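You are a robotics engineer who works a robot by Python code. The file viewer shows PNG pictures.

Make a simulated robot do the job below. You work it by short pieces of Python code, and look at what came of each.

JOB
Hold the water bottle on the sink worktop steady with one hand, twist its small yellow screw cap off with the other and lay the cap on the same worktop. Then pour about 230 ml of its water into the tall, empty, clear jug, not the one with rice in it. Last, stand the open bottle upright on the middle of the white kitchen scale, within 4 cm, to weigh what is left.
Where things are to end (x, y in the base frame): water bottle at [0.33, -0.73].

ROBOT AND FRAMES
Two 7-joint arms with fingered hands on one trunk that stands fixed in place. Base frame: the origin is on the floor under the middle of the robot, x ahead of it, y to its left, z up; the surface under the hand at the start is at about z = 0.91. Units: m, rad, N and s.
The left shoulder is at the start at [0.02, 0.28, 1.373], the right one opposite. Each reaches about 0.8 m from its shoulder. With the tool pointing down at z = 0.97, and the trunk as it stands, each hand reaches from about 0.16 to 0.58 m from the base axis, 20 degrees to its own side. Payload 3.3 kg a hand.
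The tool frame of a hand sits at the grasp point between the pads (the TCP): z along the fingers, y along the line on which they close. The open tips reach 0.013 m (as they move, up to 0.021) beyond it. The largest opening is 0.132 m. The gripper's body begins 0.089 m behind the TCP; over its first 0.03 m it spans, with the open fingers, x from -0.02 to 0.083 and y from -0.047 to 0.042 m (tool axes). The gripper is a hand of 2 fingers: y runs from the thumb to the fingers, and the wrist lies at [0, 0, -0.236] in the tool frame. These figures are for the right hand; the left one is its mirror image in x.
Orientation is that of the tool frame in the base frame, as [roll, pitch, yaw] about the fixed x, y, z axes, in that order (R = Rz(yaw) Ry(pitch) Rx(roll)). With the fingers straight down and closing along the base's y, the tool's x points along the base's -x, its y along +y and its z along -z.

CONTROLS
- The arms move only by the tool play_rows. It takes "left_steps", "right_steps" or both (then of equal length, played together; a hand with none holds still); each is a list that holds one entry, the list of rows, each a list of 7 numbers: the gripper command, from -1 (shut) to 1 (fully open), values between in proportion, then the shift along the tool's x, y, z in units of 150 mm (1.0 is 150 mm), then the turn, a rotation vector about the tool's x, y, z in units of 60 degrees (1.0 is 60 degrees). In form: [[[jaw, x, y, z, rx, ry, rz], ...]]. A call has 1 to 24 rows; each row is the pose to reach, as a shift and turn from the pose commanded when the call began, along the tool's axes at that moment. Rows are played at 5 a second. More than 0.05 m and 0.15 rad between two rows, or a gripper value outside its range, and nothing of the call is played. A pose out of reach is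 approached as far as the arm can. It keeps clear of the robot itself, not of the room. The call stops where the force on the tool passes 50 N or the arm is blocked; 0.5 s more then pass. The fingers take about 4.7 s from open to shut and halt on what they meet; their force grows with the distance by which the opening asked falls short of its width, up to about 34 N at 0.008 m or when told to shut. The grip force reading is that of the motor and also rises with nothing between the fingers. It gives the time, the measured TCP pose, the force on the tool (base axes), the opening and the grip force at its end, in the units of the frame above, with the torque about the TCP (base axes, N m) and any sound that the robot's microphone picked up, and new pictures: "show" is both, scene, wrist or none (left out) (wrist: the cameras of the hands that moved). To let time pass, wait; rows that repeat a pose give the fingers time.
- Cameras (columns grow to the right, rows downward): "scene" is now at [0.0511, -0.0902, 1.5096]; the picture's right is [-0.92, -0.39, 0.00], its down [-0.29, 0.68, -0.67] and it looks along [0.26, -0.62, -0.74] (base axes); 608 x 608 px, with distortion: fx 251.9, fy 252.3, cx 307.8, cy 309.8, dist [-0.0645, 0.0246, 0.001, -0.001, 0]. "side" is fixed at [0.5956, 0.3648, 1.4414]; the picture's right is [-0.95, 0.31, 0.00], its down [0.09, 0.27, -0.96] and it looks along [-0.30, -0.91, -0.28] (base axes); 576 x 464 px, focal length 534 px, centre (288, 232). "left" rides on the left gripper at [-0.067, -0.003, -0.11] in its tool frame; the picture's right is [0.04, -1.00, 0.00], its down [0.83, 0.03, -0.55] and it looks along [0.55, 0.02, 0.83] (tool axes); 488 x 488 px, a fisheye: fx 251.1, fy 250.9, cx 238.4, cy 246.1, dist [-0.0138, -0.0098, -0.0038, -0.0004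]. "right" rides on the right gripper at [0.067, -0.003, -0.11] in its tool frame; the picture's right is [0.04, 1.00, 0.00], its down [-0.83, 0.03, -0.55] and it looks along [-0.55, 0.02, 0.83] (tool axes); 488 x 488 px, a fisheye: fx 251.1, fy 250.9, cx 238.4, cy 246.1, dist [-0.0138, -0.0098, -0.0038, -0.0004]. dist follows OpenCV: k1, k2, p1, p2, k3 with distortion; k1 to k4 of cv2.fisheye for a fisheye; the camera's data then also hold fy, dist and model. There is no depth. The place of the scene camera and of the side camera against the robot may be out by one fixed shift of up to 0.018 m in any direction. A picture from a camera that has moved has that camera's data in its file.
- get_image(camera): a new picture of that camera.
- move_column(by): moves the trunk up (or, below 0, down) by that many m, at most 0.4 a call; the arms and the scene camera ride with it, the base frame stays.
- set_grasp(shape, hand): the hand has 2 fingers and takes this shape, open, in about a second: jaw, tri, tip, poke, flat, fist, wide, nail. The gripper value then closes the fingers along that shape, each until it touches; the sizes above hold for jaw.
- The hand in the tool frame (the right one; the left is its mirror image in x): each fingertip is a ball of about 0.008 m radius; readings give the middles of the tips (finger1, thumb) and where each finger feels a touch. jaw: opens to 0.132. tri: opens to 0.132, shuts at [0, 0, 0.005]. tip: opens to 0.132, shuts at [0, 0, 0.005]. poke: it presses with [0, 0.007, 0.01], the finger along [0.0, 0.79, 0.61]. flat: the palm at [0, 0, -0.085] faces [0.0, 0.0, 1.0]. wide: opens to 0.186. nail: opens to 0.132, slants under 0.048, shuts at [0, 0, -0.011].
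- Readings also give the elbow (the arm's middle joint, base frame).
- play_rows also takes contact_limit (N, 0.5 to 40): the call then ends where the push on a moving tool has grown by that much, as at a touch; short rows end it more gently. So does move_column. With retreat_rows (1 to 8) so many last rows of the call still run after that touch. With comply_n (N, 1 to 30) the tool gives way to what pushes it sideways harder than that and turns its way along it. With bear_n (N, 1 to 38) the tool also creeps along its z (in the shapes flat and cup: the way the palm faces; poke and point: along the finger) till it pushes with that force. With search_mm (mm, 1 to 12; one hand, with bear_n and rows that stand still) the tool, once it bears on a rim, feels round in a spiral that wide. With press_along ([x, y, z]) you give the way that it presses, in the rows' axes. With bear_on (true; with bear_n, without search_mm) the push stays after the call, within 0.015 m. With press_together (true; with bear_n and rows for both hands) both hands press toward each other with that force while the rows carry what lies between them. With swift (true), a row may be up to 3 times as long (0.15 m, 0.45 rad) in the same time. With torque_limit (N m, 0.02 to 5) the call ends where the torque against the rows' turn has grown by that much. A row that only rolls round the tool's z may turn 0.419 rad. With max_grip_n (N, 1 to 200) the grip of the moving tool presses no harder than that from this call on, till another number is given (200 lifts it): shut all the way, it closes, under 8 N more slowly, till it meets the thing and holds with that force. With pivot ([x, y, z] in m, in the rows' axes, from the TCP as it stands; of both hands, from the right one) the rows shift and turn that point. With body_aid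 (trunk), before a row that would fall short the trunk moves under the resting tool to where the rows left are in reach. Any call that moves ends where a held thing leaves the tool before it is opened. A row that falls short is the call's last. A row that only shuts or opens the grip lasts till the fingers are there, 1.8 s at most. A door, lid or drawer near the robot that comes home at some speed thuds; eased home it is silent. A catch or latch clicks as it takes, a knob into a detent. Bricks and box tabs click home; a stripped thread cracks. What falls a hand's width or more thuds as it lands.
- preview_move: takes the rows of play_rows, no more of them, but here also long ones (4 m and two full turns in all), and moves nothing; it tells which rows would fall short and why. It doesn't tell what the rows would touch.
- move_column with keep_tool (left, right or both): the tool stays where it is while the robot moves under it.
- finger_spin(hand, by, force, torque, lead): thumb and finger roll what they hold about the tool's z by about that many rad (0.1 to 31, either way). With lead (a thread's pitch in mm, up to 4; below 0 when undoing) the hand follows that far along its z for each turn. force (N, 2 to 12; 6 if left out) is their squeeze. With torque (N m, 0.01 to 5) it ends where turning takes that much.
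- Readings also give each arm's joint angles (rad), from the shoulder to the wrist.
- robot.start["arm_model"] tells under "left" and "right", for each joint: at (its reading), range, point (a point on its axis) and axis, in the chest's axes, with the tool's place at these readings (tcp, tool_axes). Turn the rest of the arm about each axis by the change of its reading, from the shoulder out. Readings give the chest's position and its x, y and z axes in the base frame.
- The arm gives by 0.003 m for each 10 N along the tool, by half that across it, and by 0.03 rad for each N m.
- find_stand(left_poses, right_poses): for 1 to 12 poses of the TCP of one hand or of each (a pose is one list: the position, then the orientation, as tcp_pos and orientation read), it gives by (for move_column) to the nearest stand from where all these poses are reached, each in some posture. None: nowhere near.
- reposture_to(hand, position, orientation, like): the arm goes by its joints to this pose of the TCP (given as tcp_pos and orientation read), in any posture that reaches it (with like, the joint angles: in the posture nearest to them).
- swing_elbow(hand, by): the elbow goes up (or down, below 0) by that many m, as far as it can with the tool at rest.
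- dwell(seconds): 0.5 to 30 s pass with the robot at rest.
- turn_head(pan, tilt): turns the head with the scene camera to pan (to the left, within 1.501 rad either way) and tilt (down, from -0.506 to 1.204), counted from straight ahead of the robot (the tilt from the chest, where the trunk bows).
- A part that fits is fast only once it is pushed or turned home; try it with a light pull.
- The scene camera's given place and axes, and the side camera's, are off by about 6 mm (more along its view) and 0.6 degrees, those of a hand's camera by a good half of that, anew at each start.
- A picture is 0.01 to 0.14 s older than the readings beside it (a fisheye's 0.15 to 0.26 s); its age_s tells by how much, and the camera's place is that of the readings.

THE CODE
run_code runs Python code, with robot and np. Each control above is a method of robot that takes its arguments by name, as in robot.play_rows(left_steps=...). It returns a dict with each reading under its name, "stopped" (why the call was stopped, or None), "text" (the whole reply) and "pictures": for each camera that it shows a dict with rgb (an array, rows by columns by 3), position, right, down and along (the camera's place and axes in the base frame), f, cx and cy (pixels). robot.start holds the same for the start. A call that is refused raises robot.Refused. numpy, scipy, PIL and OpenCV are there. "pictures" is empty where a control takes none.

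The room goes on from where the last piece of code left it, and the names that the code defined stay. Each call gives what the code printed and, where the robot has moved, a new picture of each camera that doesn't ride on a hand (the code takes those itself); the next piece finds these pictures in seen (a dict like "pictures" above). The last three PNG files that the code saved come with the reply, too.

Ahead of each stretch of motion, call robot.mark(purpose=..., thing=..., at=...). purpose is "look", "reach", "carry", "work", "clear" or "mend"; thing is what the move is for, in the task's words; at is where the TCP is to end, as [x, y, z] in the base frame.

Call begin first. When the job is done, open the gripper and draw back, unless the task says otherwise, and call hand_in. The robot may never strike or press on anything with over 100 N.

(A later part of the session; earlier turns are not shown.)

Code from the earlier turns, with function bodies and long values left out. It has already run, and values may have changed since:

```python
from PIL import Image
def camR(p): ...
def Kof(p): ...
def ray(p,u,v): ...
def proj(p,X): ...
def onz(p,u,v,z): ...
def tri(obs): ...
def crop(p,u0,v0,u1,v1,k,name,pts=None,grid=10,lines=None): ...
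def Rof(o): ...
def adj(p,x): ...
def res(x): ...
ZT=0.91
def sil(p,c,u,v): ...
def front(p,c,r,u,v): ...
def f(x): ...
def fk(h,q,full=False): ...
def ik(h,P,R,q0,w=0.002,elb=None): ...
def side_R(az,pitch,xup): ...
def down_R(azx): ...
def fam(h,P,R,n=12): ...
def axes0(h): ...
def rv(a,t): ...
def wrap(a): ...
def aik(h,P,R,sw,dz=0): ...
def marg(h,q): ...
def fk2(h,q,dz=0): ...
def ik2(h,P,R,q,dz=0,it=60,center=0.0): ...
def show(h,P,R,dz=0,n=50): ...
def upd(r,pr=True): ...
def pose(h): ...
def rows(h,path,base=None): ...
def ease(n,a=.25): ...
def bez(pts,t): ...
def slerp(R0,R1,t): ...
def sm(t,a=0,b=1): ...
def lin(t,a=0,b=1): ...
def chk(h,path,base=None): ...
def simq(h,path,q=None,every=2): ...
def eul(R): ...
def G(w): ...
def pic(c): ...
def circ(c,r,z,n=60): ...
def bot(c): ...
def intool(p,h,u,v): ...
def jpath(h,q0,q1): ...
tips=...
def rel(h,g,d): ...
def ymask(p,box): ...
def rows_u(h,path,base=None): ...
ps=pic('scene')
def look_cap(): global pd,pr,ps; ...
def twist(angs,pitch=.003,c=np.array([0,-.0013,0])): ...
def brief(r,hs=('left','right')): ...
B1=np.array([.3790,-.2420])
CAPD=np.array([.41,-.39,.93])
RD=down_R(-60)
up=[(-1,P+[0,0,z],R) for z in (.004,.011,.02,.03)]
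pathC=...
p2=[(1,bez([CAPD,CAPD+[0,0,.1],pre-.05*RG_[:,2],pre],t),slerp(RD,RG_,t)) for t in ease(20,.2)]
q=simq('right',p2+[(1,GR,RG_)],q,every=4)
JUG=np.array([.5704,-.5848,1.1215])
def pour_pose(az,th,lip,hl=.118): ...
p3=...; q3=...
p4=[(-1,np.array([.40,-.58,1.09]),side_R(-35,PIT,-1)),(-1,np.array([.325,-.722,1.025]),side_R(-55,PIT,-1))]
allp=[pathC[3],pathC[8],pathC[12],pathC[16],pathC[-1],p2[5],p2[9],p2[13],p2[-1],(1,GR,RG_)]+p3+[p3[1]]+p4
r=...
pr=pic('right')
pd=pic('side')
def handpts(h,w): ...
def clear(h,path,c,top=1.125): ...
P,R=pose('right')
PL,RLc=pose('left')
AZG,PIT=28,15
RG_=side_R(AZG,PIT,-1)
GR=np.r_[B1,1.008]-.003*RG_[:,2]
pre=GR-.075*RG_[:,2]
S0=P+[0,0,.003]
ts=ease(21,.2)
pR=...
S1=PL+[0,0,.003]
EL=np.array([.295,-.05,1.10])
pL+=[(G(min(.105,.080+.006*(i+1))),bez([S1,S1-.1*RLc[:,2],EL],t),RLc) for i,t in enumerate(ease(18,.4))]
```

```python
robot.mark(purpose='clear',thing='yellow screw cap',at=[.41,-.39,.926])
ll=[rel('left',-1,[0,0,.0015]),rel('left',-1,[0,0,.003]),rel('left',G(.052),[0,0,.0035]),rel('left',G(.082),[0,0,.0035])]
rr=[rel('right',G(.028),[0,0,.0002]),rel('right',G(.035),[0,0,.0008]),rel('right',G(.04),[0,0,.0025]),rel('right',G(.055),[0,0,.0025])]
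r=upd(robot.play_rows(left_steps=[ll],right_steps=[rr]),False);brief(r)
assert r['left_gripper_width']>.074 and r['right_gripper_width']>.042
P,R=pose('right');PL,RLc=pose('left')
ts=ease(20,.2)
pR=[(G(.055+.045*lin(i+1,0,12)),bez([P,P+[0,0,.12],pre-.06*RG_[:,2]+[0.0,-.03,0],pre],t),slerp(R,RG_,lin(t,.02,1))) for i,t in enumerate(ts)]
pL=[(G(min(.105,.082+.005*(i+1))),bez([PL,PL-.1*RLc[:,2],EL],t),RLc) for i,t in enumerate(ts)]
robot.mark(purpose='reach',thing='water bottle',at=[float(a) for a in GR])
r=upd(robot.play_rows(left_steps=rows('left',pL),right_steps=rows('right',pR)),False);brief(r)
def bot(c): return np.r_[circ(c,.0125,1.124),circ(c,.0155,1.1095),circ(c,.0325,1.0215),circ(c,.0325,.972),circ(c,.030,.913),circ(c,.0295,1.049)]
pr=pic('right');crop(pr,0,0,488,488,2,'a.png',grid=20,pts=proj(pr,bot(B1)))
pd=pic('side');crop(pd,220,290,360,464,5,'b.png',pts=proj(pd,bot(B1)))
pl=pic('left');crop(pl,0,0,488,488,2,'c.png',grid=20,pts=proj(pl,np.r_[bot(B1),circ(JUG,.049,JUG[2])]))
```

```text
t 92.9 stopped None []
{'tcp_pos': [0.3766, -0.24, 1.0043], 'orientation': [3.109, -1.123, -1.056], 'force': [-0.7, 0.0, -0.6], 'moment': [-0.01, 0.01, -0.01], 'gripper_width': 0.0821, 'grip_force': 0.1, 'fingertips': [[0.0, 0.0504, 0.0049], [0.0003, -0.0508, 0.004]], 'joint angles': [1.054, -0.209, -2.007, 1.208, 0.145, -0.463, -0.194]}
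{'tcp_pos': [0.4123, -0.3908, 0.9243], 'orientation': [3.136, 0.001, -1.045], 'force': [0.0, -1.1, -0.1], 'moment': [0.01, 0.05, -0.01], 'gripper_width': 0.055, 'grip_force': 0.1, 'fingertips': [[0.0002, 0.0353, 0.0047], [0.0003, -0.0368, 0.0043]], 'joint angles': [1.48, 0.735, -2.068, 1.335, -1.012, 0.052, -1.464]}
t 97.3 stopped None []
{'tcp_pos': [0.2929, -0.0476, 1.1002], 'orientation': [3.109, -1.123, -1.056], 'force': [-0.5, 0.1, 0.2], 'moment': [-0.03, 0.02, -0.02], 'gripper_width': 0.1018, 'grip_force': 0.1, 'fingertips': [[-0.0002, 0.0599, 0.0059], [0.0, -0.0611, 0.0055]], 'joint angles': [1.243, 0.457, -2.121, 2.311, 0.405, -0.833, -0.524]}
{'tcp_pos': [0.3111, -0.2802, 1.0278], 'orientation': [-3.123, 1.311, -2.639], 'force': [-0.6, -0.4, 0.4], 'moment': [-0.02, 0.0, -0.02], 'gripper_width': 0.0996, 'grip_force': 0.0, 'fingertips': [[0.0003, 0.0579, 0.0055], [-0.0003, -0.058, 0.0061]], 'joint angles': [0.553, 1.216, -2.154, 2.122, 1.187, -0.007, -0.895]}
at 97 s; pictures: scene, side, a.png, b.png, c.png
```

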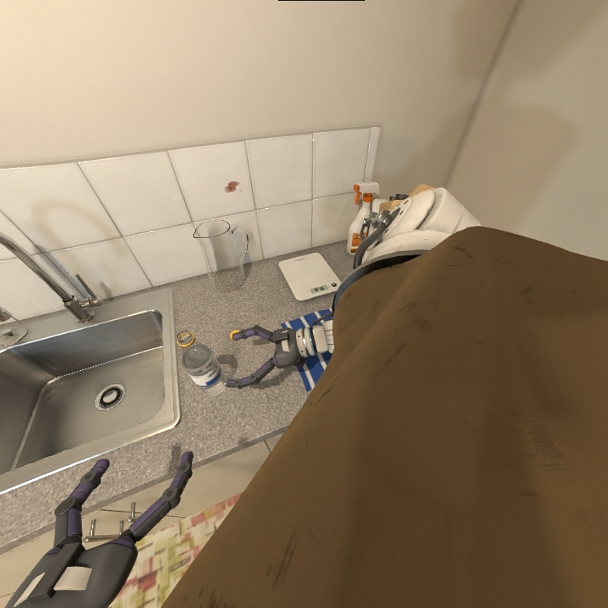

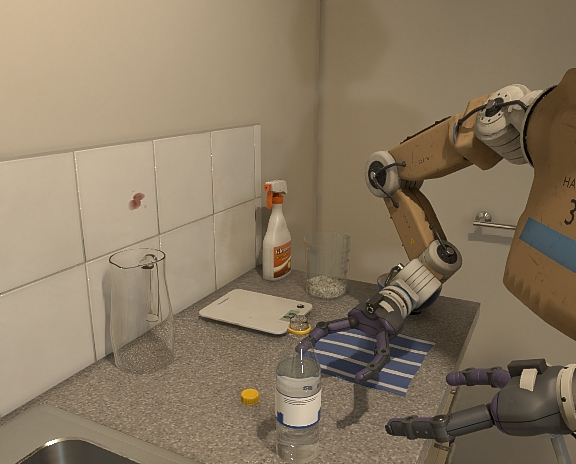

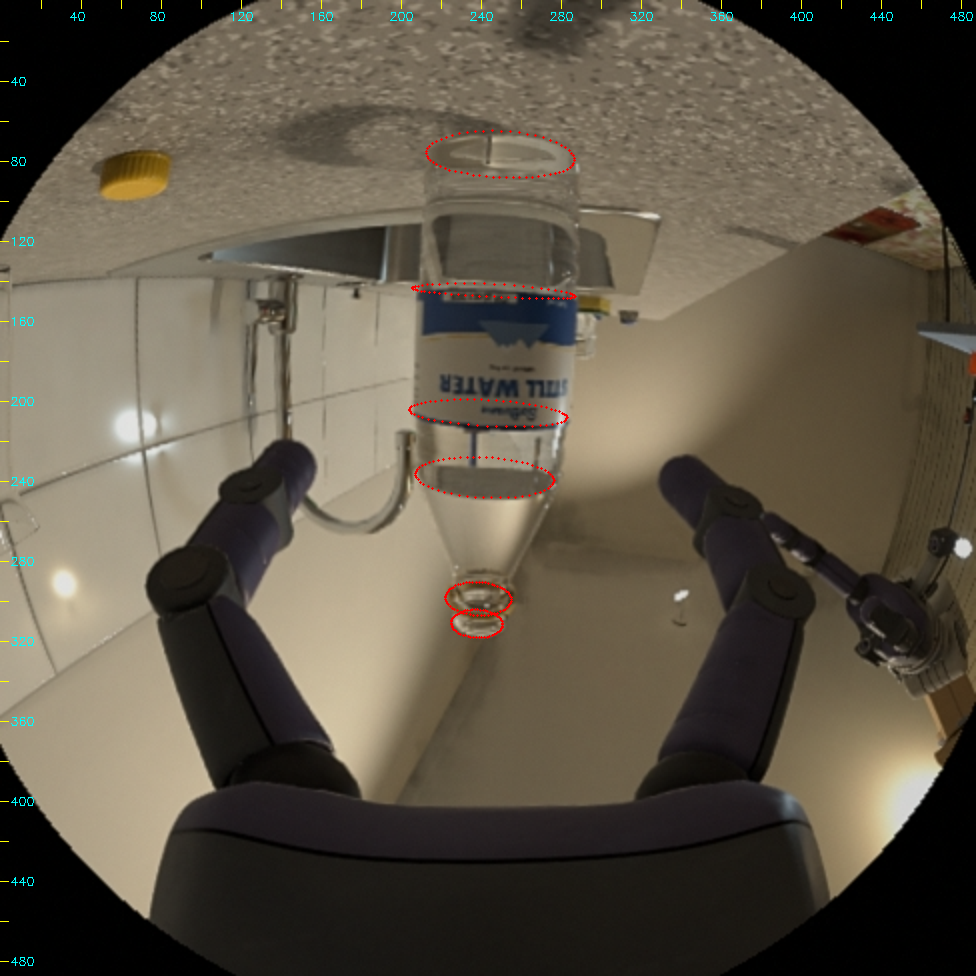

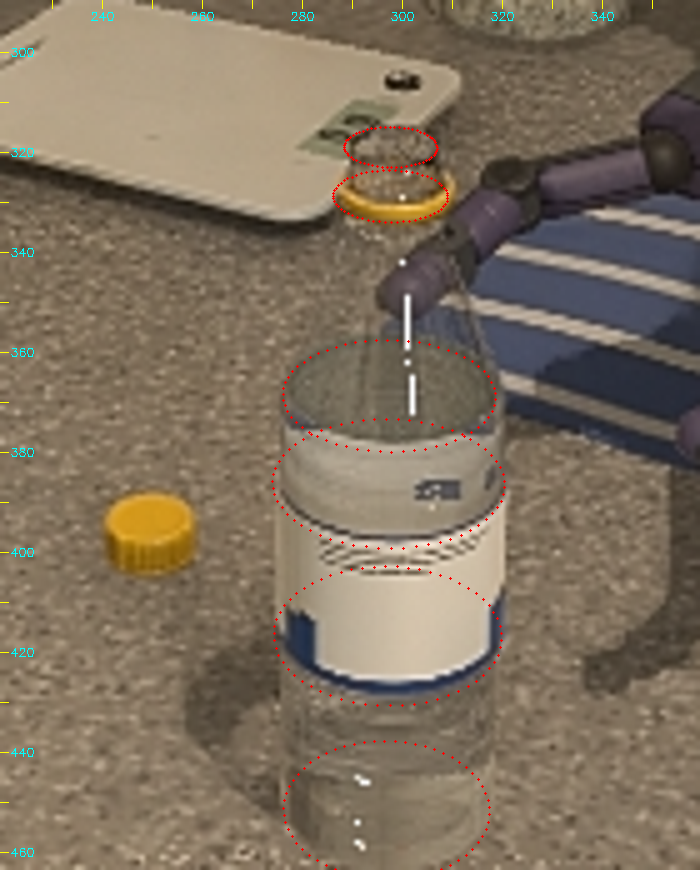

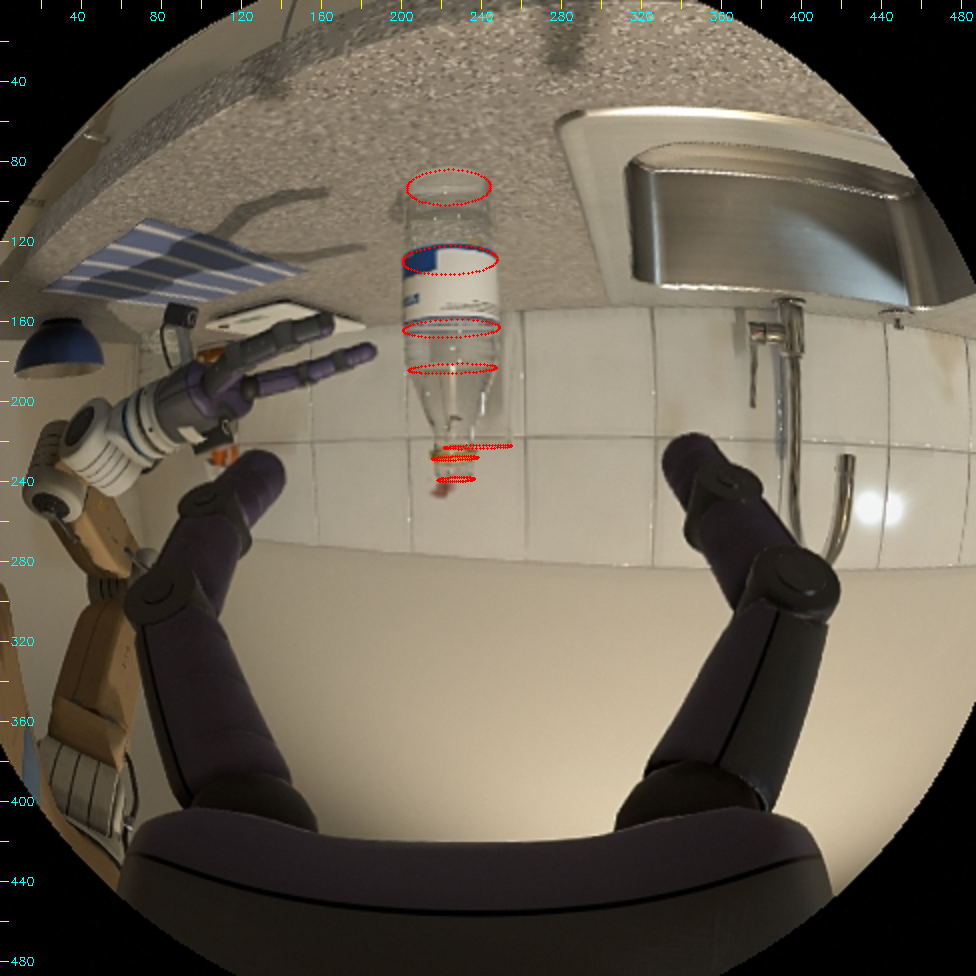

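```python
PR_pre=pr;PD_empty=pd;PS_empty=pic('scene')
B1=np.array([.3785,-.2407])
P,R=pose('right');GR=np.r_[B1,1.003]-.004*RG_[:,2]+.001*RG_[:,1]
path=[(G(.10-.02*sm(t,.4,1)),P+(GR-P)*t,slerp(R,RG_,t)) for t in ease(8,.35)]
r=upd(robot.play_rows(right_steps=rows('right',path)),False);brief(r,['right']);print(GR)
pr=pic('right');crop(pr,100,20,390,420,2,'a.png',grid=20,pts=proj(pr,np.r_[bot(B1),tips('right')]))
pl=pic('left');crop(pl,150,70,290,260,5,'c.png',grid=10,pts=proj(pl,np.r_[bot(B1),tips('right')]))
```

```text
t 99.4 stopped None []
{'tcp_pos': [0.3726, -0.24, 1.0047], 'orientation': [-3.132, 1.313, -2.642], 'force': [-1.3, -0.2, 0.2], 'moment': [0.0, -0.01, 0.04], 'gripper_width': 0.0796, 'grip_force': 0.1, 'fingertips': [[0.0001, 0.0482, 0.0057], [-0.0002, -0.0494, 0.0046]], 'joint angles': [0.634, 1.035, -2.044, 1.965, 1.066, -0.168, -0.798]}
[ 0.3746 -0.2416  1.004 ]
at 99 s; pictures: scene, side, a.png, c.png
```

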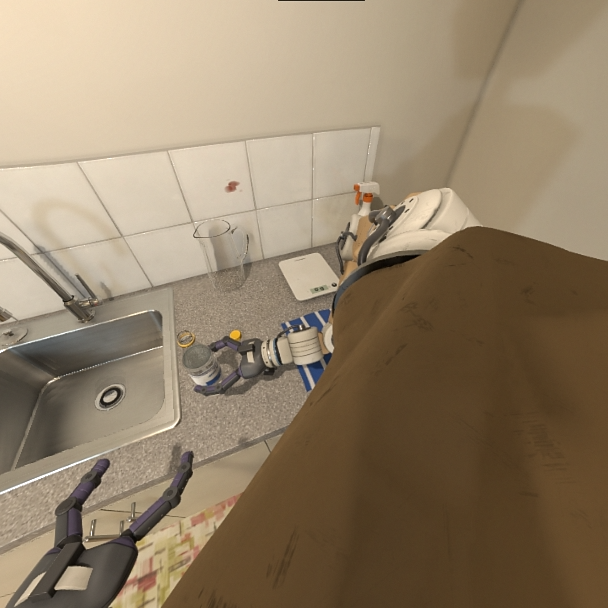

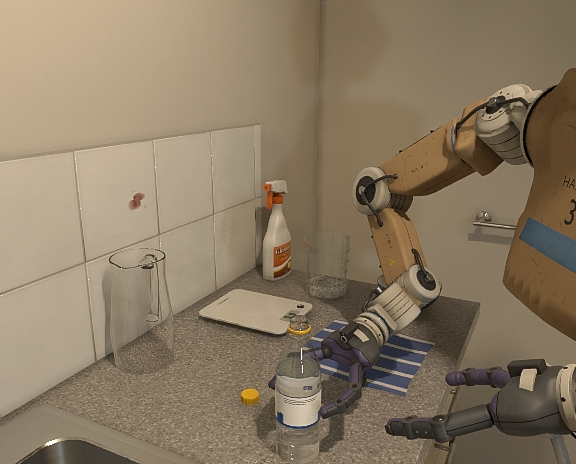

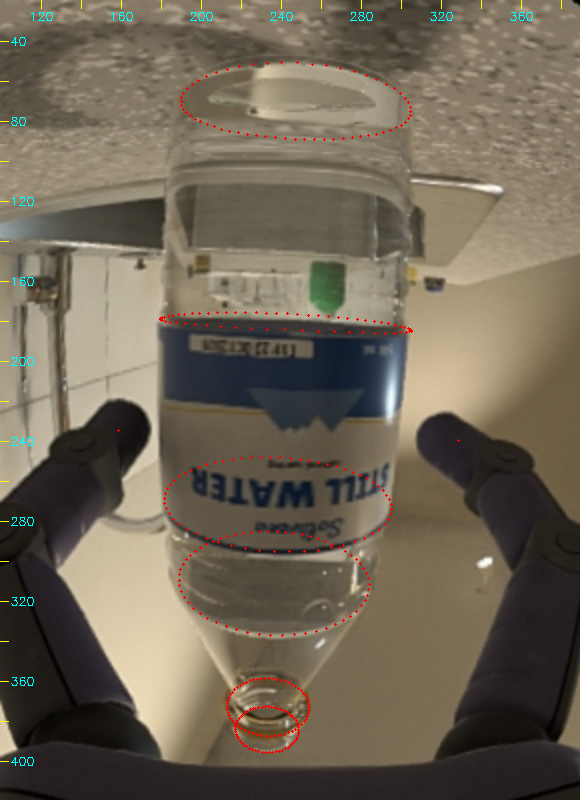

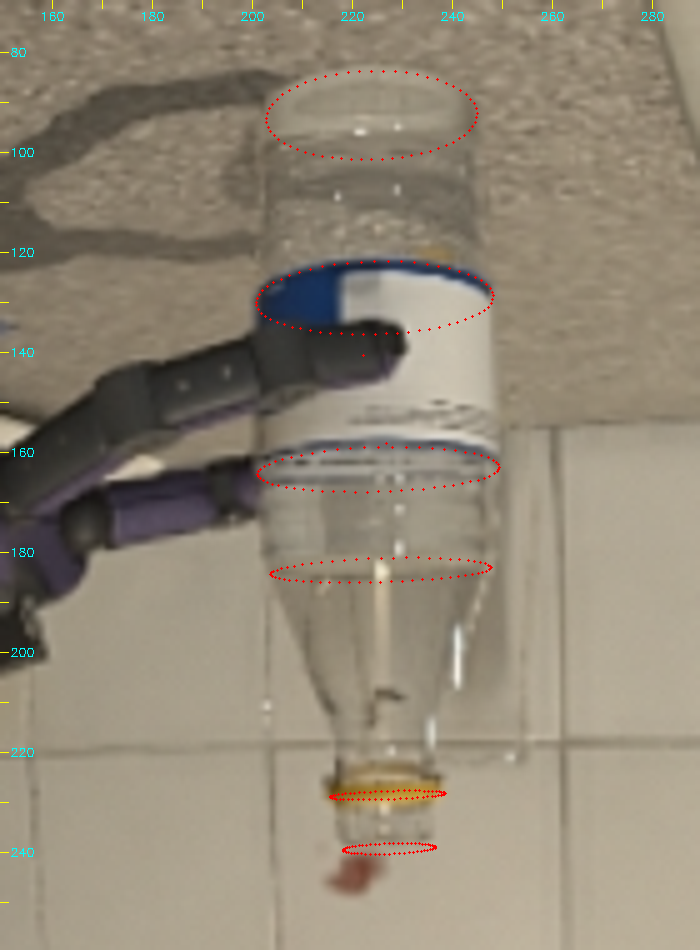

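```python
dd_=[0,-.0005/.15,.0025/.15,0,0,0]
r=upd(robot.play_rows(right_steps=[[[G(.074)]+dd_,[G(.068)]+dd_,[-1]+dd_]],max_grip_n=24),False);brief(r,['right'])
pr=pic('right');PR_grip=pr;crop(pr,100,20,390,420,2,'a.png',grid=20,pts=proj(pr,np.r_[bot(B1),tips('right')]))
PG,RGm=pose('right')
# bottle frame in the tool
axT=RGm.T@np.array([0,0,1.]);baseT=RGm.T@(np.r_[B1,ZT]-PG);print(axT,baseT,baseT+.093*axT)
hs=np.arange(.002,.2135,.0005)+.00025
def vol(th,c,rin):
    # volume below plane h*cos(th)-x*sin(th)=c  (x toward the low side)
    if th<1e-6: return (np.pi*rin**2*np.clip((c-hs)/.0005+.5,0,1)).sum()*.0005*1e6
    x=np.clip((hs*np.cos(th)-c)/np.sin(th)/rin,-1,1)
    return (rin**2*(np.arccos(x)-x*np.sqrt(1-x*x))).sum()*.0005*1e6
rin=np.interp(hs,[0,.008,.134,.185,.214],[.026,.0303,.0303,.0113,.0108])
print('V0',vol(0,.139,rin),'cap',vol(0,.214,rin))
for th in [50,55,60,64,68,72,76,80,82,84,85,86,87,88,89,90]:
    t=np.radians(th);print(th,round(vol(t,.2135*np.cos(t)-.0108*np.sin(t),rin)))
```

```text
t 100.8 stopped None []
{'tcp_pos': [0.3765, -0.24, 1.0033], 'orientation': [-3.134, 1.313, -2.646], 'force': [1.2, -0.8, 0.1], 'mean force': [0.39, -0.3, 0.22], 'moment': [-0.02, -0.01, 0.01], 'gripper_width': 0.0535, 'grip_force': 24.3, 'fingertips': [[0.0, 0.0323, 0.0055], [-0.0004, -0.0374, 0.0047]], 'touch': [[0.0002, 0.0278, 0.0049], [-0.0002, -0.032, 0.0038]], 'joint angles': [0.637, 1.031, -2.04, 1.957, 1.059, -0.169, -0.789]}
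[-0.967  -0.0019 -0.2549] [ 0.0899 -0.0014  0.0252] [-0.0001 -0.0016  0.0015]
V0 392.4991282137396 cap 464.0267205215549
50 459
55 458
60 456
64 452
68 441
72 423
76 393
80 336
82 296
84 252
85 230
86 208
87 185
88 163
89 142
90 121
at 101 s; pictures: scene, side, a.png
```

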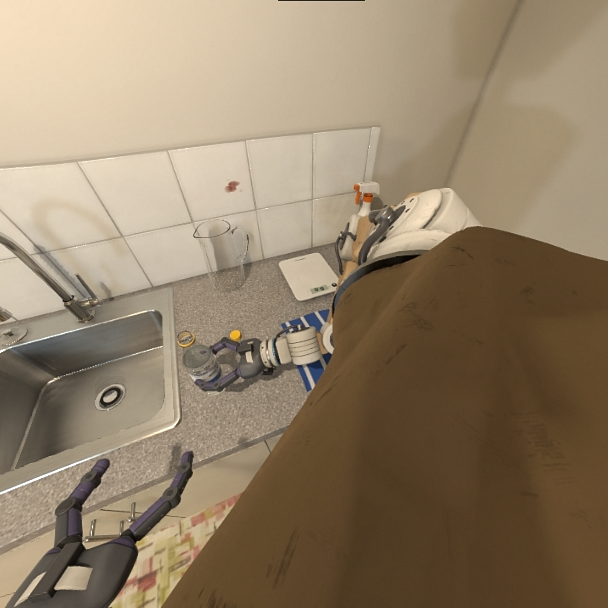

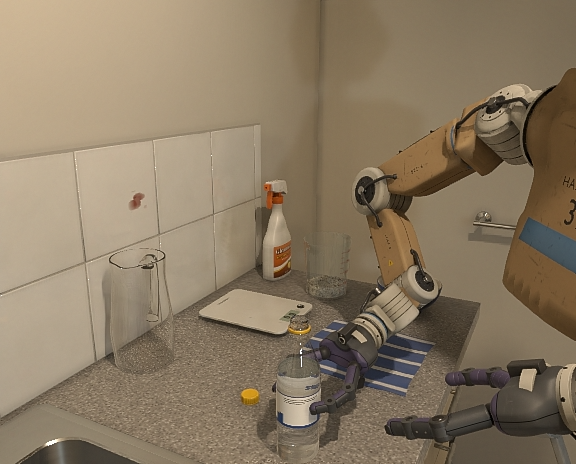

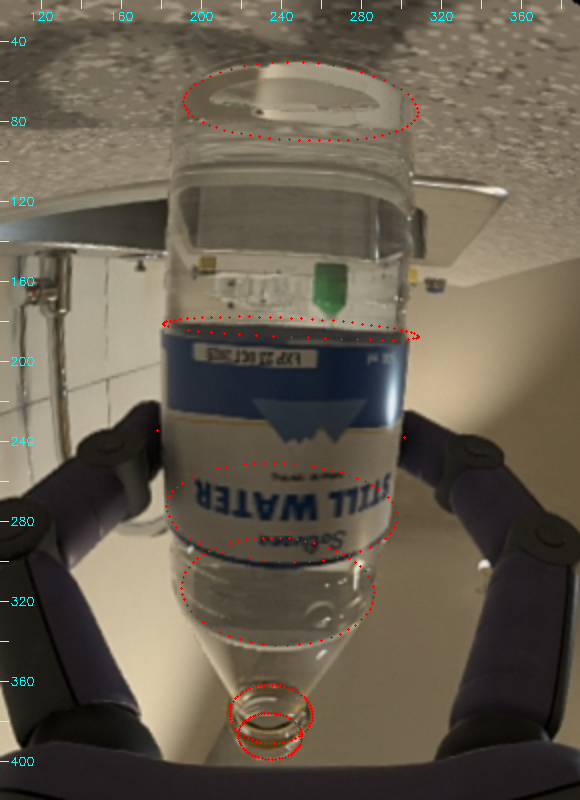

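```python
axT=np.array([-.967,0,-.2549]);axT/=np.linalg.norm(axT)
baseT=np.array([0,-.0023,.0025])-.093*axT
yT=np.array([0,1.,0]);fT=np.cross(yT,axT)   # forward, horizontal when upright
BT=np.stack([fT,yT,axT],1);print(BT)
HL=.2135
def bpose(az,th,lip):
    Rb=rv([0,0,1],np.radians(az))@rv([1,0,0],np.radians(th));Rt=Rb@BT.T
    return np.array(lip)-Rt@(baseT+HL*axT-.011*yT),Rt
def bstate(P,R):
    a=R@axT;return np.degrees(np.arccos(a[2])),P+R@(baseT+HL*axT-.011*yT)
ang=np.linspace(0,2*np.pi,72,endpoint=False)
JP=[]
for z,rr_ in zip(np.linspace(.915,1.1215,22),np.interp(np.linspace(.915,1.1215,22),[.91,.98,1.09,1.1215],[.056,.06,.048,.05])):
    r2=rr_+.012*np.exp(-(wrap(ang-1.1)/.3)**2)*lin(z,1.09,1.1215);JP.append(np.c_[JUG[0]+r2*np.cos(ang),JUG[1]+r2*np.sin(ang),np.full(72,z)])
JP=np.vstack(JP)
hb=np.linspace(.02,.21,30);rb=np.interp(hb,[0,.134,.185,.195,.214],[.034,.032,.0135,.0165,.013])
SPH=np.r_[handpts('right',.056),np.c_[baseT+hb[:,None]*axT,rb]]
def jclear(P,R):
    X=P+SPH[:,:3]@R.T;D=np.linalg.norm(X[:,None]-JP[None],axis=2).min(1)-SPH[:,3]
    wall=((1.266-(X[:,0]-X[:,1]))/2**.5-SPH[:,3]).min()
    return round(D.min(),3),round(wall,3),round((X[:,2]-SPH[:,3]-ZT).min(),3)
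AZP=-12;dP=np.array([np.sin(np.radians(AZP)),-np.cos(np.radians(AZP)),0])
def lipat(th): return JUG+[0,0,np.interp(th,[0,35,50,65,76,88],[.125,.112,.078,.048,.034,.024])]-dP*np.interp(th,[0,20,35,50,65,76,88],[.135,.078,.042,.027,.021,.019,.017])
for th in [0,10,20,28,35,42,50,58,65,70,76,82,88,95]: print(th,jclear(*bpose(AZP,th,lipat(th))),np.round(bpose(AZP,th,lipat(th))[0],3))
```

```text
[[-0.2549  0.     -0.967 ]
 [ 0.      1.      0.    ]
 [ 0.967   0.     -0.2549]]
0 (np.float64(0.036), np.float64(0.124), np.float64(0.109)) [ 0.599 -0.439  1.127]
10 (np.float64(0.028), np.float64(0.118), np.float64(0.11)) [ 0.597 -0.447  1.127]
20 (np.float64(0.022), np.float64(0.11), np.float64(0.117)) [ 0.595 -0.456  1.131]
28 (np.float64(0.02), np.float64(0.103), np.float64(0.127)) [ 0.594 -0.46   1.137]
35 (np.float64(0.018), np.float64(0.093), np.float64(0.138)) [ 0.593 -0.465  1.143]
42 (np.float64(0.026), np.float64(0.089), np.float64(0.137)) [ 0.594 -0.462  1.137]
50 (np.float64(0.019), np.float64(0.085), np.float64(0.14)) [ 0.595 -0.46   1.133]
58 (np.float64(0.016), np.float64(0.082), np.float64(0.147)) [ 0.596 -0.455  1.131]
65 (np.float64(0.013), np.float64(0.08), np.float64(0.154)) [ 0.596 -0.452  1.131]
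70 (np.float64(0.013), np.float64(0.079), np.float64(0.162)) [ 0.597 -0.45   1.135]
76 (np.float64(0.012), np.float64(0.078), np.float64(0.164)) [ 0.597 -0.449  1.139]
82 (np.float64(0.013), np.float64(0.077), np.float64(0.169)) [ 0.597 -0.449  1.147]
88 (np.float64(0.013), np.float64(0.076), np.float64(0.175)) [ 0.597 -0.45   1.155]
95 (np.float64(0.019), np.float64(0.075), np.float64(0.189)) [ 0.596 -0.452  1.169]
at 101 s; pictures: none, as the robot has not moved
```

```python
_l=lipat
def lipat(th): return _l(th)+[0,0,.004]
P,R=pose('right');PE,RE=bpose(AZP,20,lipat(20))
path=[]
for t in ease(22,.3):
    Rt=bpose(28.3+(AZP-28.3)*sm(t,.08,.95),20*sm(t,.5,1.0),np.zeros(3))[1]
    path.append((-1,bez([P,P+[0,0,.11],PE+[-.03,.09,0],PE],t),slerp(R,Rt,lin(t,0,.1))))
chk('right',path);print([jclear(p,r_)[0].item() for g,p,r_ in path])
pv=robot.preview_move(right_steps=rows('right',path));print(pv['text'])
assert 'every row' in pv['text']
robot.mark(purpose='carry',thing='water bottle',at=[float(a) for a in PE])
r=upd(robot.play_rows(right_steps=rows('right',path)),False);brief(r,['right'])
W=[]
def weigh(n=3,sec=1.0):
    out=[]
    for i in range(n):
        r=upd(robot.dwell(seconds=sec),False);out.append(r.get('right_mean force',r['right_force']))
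    th,lip=bstate(*pose('right'));W.append((r['time'],th,out));print('t',r['time'],'tilt',round(th,2),'lip',lip,'F',out,'M',r['right_moment'],np.mean(out,0))
    return r
r=weigh();print(r['text'])
def botT():
    P,R=pose('right');return P+(baseT+(bot([0,0])-[0,0,ZT])@BT.T)@R.T
def look_pour(ov=True):
    global pr,pd,ps,pl
    X=np.r_[botT()[::2],circ(JUG,.049,JUG[2],30)]
    f=lambda p: proj(p,X) if ov else None
    pr=pic('right');crop(pr,0,0,488,488,2,'a.png',grid=20,pts=f(pr))
    pd=pic('side');crop(pd,50,200,230,390,5,'b.png',pts=f(pd))
    ps=pic('scene');pl=pic('left')
    a=crop(ps,140,170,270,310,5,None,pts=f(ps));b=crop(pl,190,130,320,270,5,None,pts=f(pl))[::-1,::-1]
    Image.fromarray(np.hstack([a,b])).save('c.png')
look_pour()
```

```text
right 22 max step [0.0273 0.0914]
[0.272, 0.272, 0.272, 0.271, 0.267, 0.26, 0.25, 0.237, 0.22, 0.201, 0.182, 0.16, 0.138, 0.116, 0.095, 0.076, 0.059, 0.045, 0.035, 0.027, 0.023, 0.022]
every row is in reach
right fingertips at the last pose, as now bent (base frame): [[0.608, -0.425, 1.144], [0.593, -0.489, 1.121]]
t 105.7 stopped None []
{'tcp_pos': [0.5978, -0.4547, 1.1352], 'orientation': [2.19, 1.135, 2.027], 'force': [0.6, -0.5, -3.9], 'moment': [0.0, -0.02, -0.03], 'gripper_width': 0.053, 'grip_force': 24.0, 'fingertips': [[0.0, 0.0323, 0.0055], [-0.0004, -0.0374, 0.0047]], 'touch': [[-0.0003, 0.0282, 0.0055], [-0.0007, -0.0318, 0.0041]], 'joint angles': [1.068, 1.15, -1.62, 1.679, 0.372, -0.621, 0.223]}
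t 108.7 tilt 20.03 lip [ 0.5897 -0.5076  1.243 ] F [[-0.01, -0.01, -4.34], [0.18, 0.24, -4.06], [-0.23, 0.12, -4.44]] M [0.0, 0.0, -0.02] [-0.02    0.1167 -4.28  ]
time: 108.7
left_tcp_pos: [0.2953, -0.0483, 1.1014]
left_orientation: [3.11, -1.121, -1.057]
left_force: [-0.5, 1.0, -0.4]
left_mean force: [0.21, -0.06, -0.09]
left_moment: [0.0, -0.01, 0.03]
left_gripper_width: 0.1018
left_grip_force: 0.1
left_shape: jaw
left_fingertips: [[-0.0002, 0.0599, 0.0059], [0.0, -0.0611, 0.0055]]
left_joint angles: [1.236, 0.457, -2.122, 2.314, 0.414, -0.833, -0.539]
left_elbow: [0.2734, 0.3878, 1.2692]
right_tcp_pos: [0.5978, -0.4546, 1.135]
right_orientation: [2.192, 1.136, 2.028]
right_force: [-1.4, -0.1, -4.5]
right_mean force: [-0.23, 0.12, -4.44]
right_moment: [0.0, 0.0, -0.02]
right_gripper_width: 0.053
right_grip_force: 23.9
right_shape: tip
right_fingertips: [[0.0, 0.0323, 0.0055], [-0.0004, -0.0374, 0.0047]]
right_touch: [[0.0004, 0.0281, 0.0055], [0.0005, -0.0316, 0.0038]]
right_joint angles: [1.068, 1.15, -1.62, 1.679, 0.372, -0.621, 0.222]
right_elbow: [0.1504, -0.5305, 1.301]
trunk travel left (down, up): [-0.654, 0.107]
chest position: [0.0043, -0.0026, 1.3729]
chest axes: [[1.0, 0.0, -0.0054], [0.0, 1.0, 0.0017], [0.0054, -0.0017, 1.0]]
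head pan, tilt: [-1.173, 0.836]
at 109 s; pictures: scene, side, a.png, b.png, c.png
```

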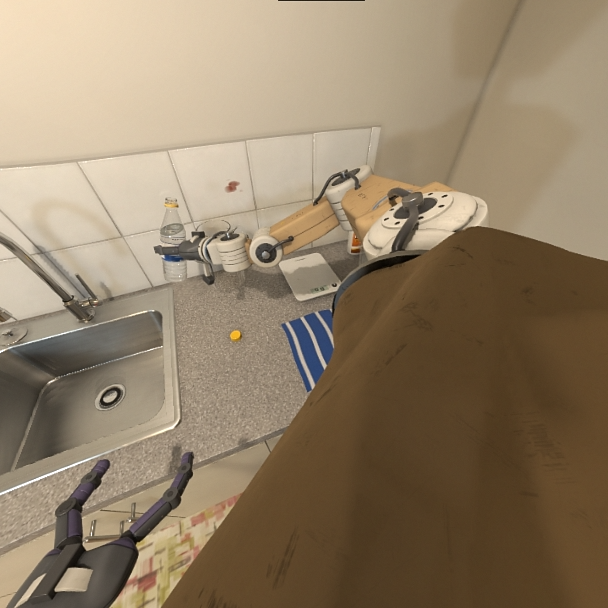

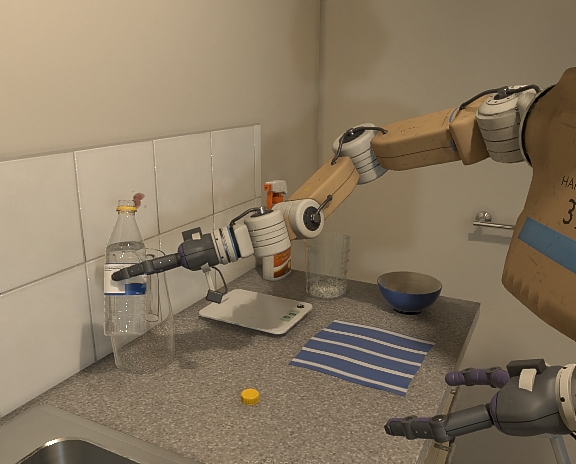

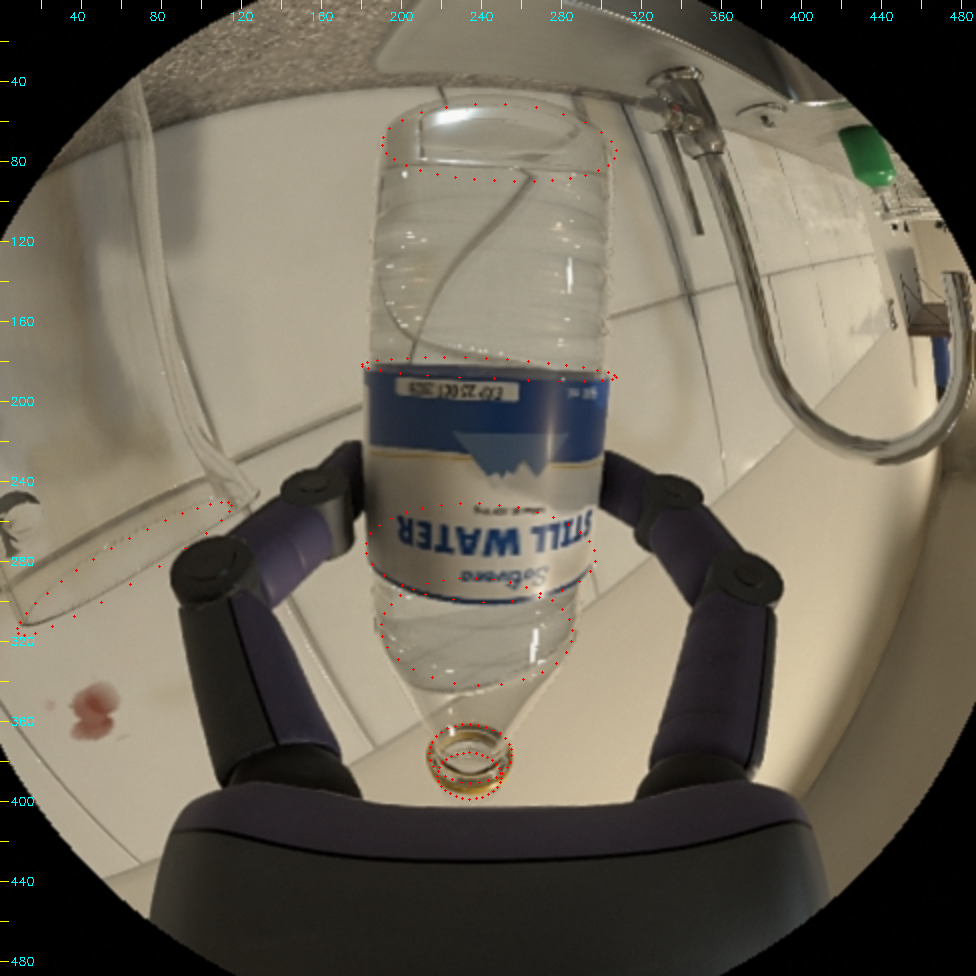

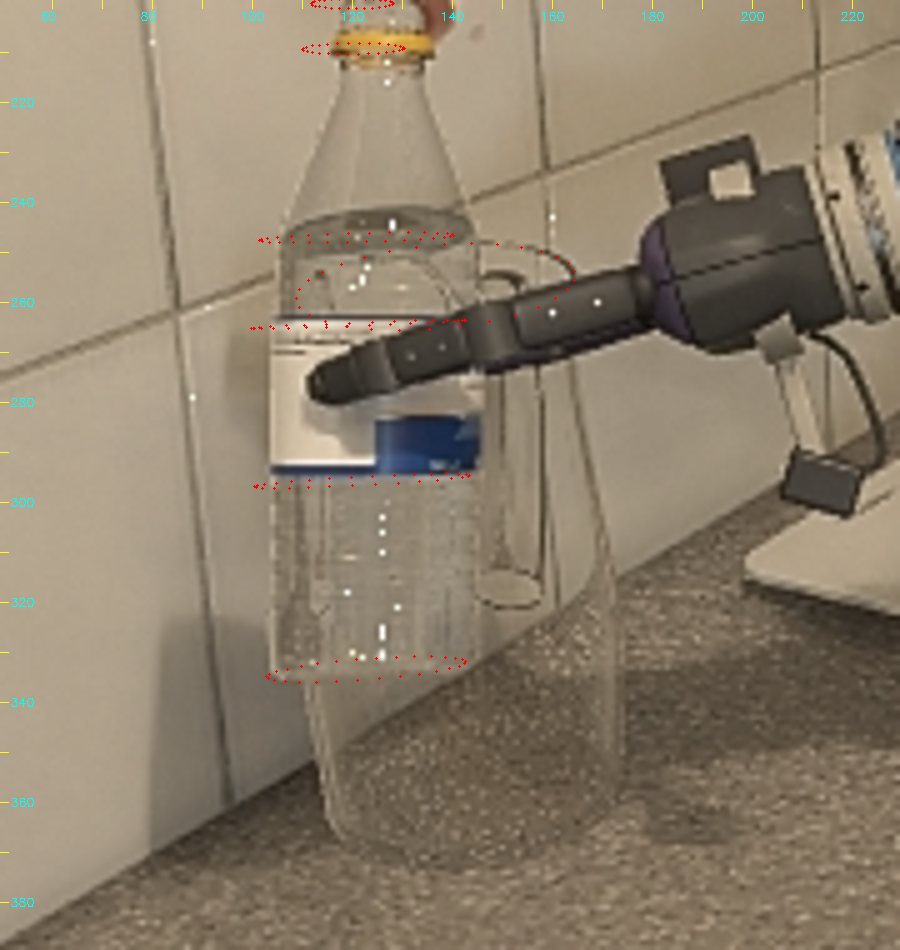

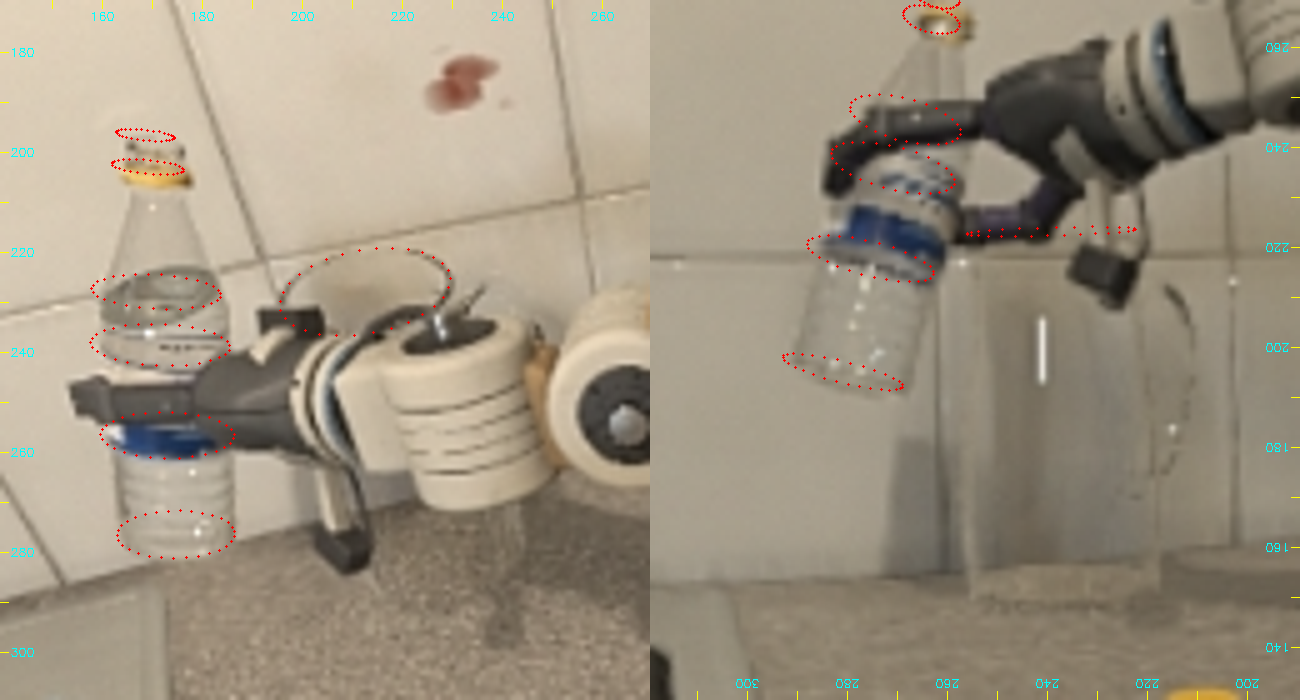

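```python
def ycen(p,X,w=16):
    u,v=proj(p,X)[0].astype(int);sub=p['rgb'][v-w:v+w,u-w:u+w].astype(float)
    sc=(sub[...,0]-sub[...,2])/(sub[...,0]+1);m=sc>.42;ys,xs=np.nonzero(m)
    return (xs.min()+xs.max())/2+u-w,(ys.min()+ys.max())/2+v-w
P,R=pose('right');Xr=P+R@(baseT+.1995*axT);print('pred ring',Xr)
ob=[(p,*ycen(p,Xr,12)) for p in (ps,pl)]+[(pd,126.3,208.5)];print([o[1:] for o in ob]);X,e=tri(ob);print(X,e,R.T@(X-Xr))
print('tips',proj(pd,tips('right')),proj(ps,tips('right')),proj(pl,tips('right')))
print('label bottom',tri([(pd,124.7,294),(ps,174,256.5),(pl,273.5,216)]),P+R@(baseT+.062*axT))
crop(pr,0,200,150,330,6,'a.png',pts=proj(pr,circ(JUG,.049,JUG[2])))
crop(pl,190,130,300,280,7,'b.png')
```

```text
pred ring [ 0.5928 -0.4928  1.2337]
[(np.float64(171.0), np.float64(204.5)), (np.float64(260.0), np.float64(266.5)), (126.3, 208.5)]
[ 0.5822 -0.4891  1.2341] [array([ 0.2, -0.6]), array([ 0.6, -0.1]), array([0.8, 0.4])] [ 0.0029  0.0015 -0.0108]
tips [[114.9224 276.8811]
 [124.6389 275.7921]] [[158.8448 247.3067]
 [183.7996 242.8755]] [[283.0927 233.9447]
 [263.9229 223.713 ]]
label bottom (array([ 0.5983, -0.4484,  1.1034]), [array([-0.4,  1.5]), array([0.8, 0. ]), array([0.3, 1.1])]) [ 0.6018 -0.4466  1.1045]
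at 109 s; pictures: a.png, b.png
```

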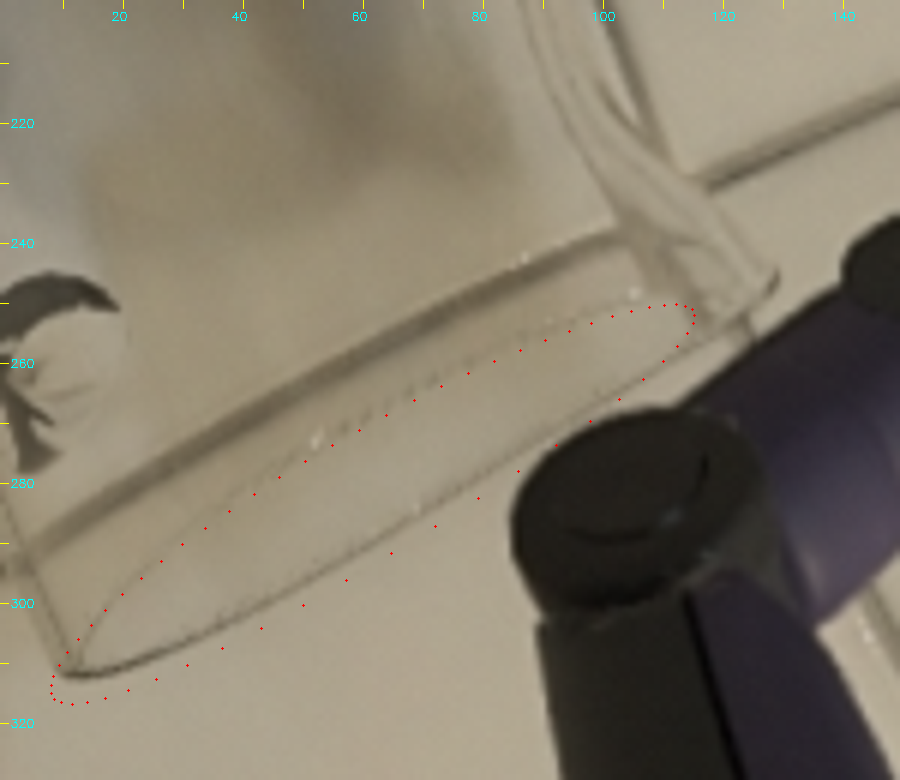

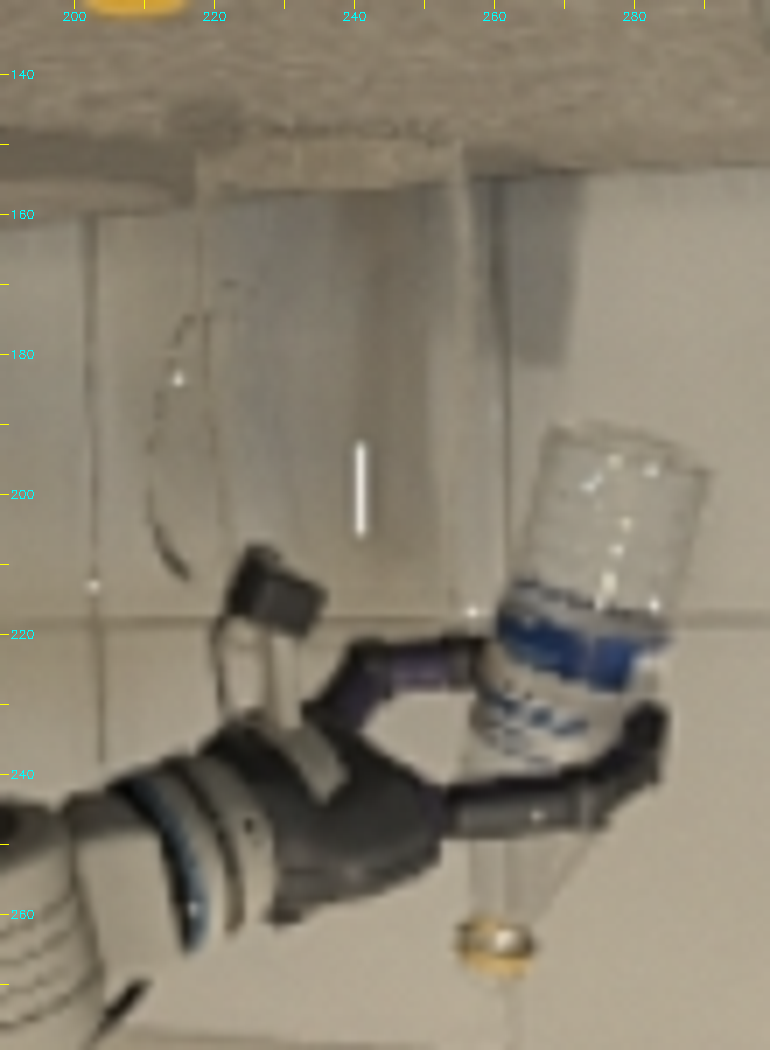

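```python
def refit(ringT,gripT=np.array([.001,-.002,-.002])):
    global axT,baseT,fT,BT
    axT=ringT-gripT;axT[1]=0;axT/=np.linalg.norm(axT);baseT=gripT-.093*axT;fT=np.cross(yT,axT);BT=np.stack([fT,yT,axT],1)
    print('axis pitch',np.degrees(np.arcsin(-axT[2])))
    SPH[-30:,:3]=baseT+hb[:,None]*axT
refit(R.T@(X-P))
def tiltpath(t0,t1,n,a=.3):
    P,R=pose('right');p0,r0=bpose(AZP,t0,lipat(t0));out=[]
    for t in ease(n,a):
        th=t0+(t1-t0)*t;p,r_=bpose(AZP,th,lipat(th));k=1-sm(t,0,.5)
        out.append((-1,p+(P-p0)*k,slerp(np.eye(3),R@r0.T,k)@r_))
    return out
path=tiltpath(20,58,14);chk('right',path);print([jclear(p,r_)[0].item() for g,p,r_ in path])
robot.mark(purpose='work',thing='water bottle',at=[.60,-.451,1.158])
r=upd(robot.play_rows(right_steps=rows('right',path)),False);brief(r,['right'])
weigh(1,2.0);look_pour()
def ringcheck():
    P,R=pose('right');Xr=P+R@(baseT+.1995*axT);ob=[]
    for nm,p in (('scene',ps),('left',pl),('side',pd),('right',pr)):
        try: c=ycen(p,Xr,30 if nm=='right' else 13);print(nm,c,proj(p,Xr));ob.append((p,*c))
        except Exception as ex: print(nm,'none')
    X,e=tri(ob);print('ring',X,e,R.T@(X-Xr));return X
X=ringcheck()
```

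```text
axis pitch 18.298483295042658
right 14 max step [0.0048 0.0693]
[0.022, 0.022, 0.021, 0.019, 0.017, 0.015, 0.019, 0.023, 0.025, 0.021, 0.021, 0.02, 0.019, 0.019]
t 111.8 stopped None []
{'tcp_pos': [0.5995, -0.4554, 1.1344], 'orientation': [1.765, 0.53, 1.735], 'force': [0.4, 0.6, -4.7], 'moment': [-0.06, 0.01, -0.01], 'gripper_width': 0.053, 'grip_force': 23.4, 'fingertips': [[0.0, 0.0323, 0.0055], [-0.0004, -0.0374, 0.0047]], 'touch': [[-0.0004, 0.0276, 0.0055], [0.0004, -0.0316, 0.0037]], 'joint angles': [0.97, 1.171, -1.566, 1.541, 0.45, -0.271, 0.859]}
t 113.8 tilt 57.84 lip [ 0.5749 -0.5612  1.1875] F [[-0.01, 0.02, -4.07]] M [-0.07, 0.0, 0.0] [-0.01  0.02 -4.07]
scene (np.float64(192.0), np.float64(211.5)) [[193.5128 211.34  ]]
left (np.float64(246.0), np.float64(245.0)) [[248.9549 247.4486]]
side (np.float64(128.0), np.float64(226.5)) [[130.2198 226.8901]]
right (np.float64(234.0), np.float64(381.0)) [[234.751  385.2744]]
ring [ 0.5802 -0.5463  1.1872] [array([1.9, 0.1]), array([3. , 1.5]), array([1.2, 1.3]), array([-3.3,  2.6])] [-0.0013 -0.0029  0.0019]
at 114 s; pictures: scene, side, a.png, b.png, c.png
```

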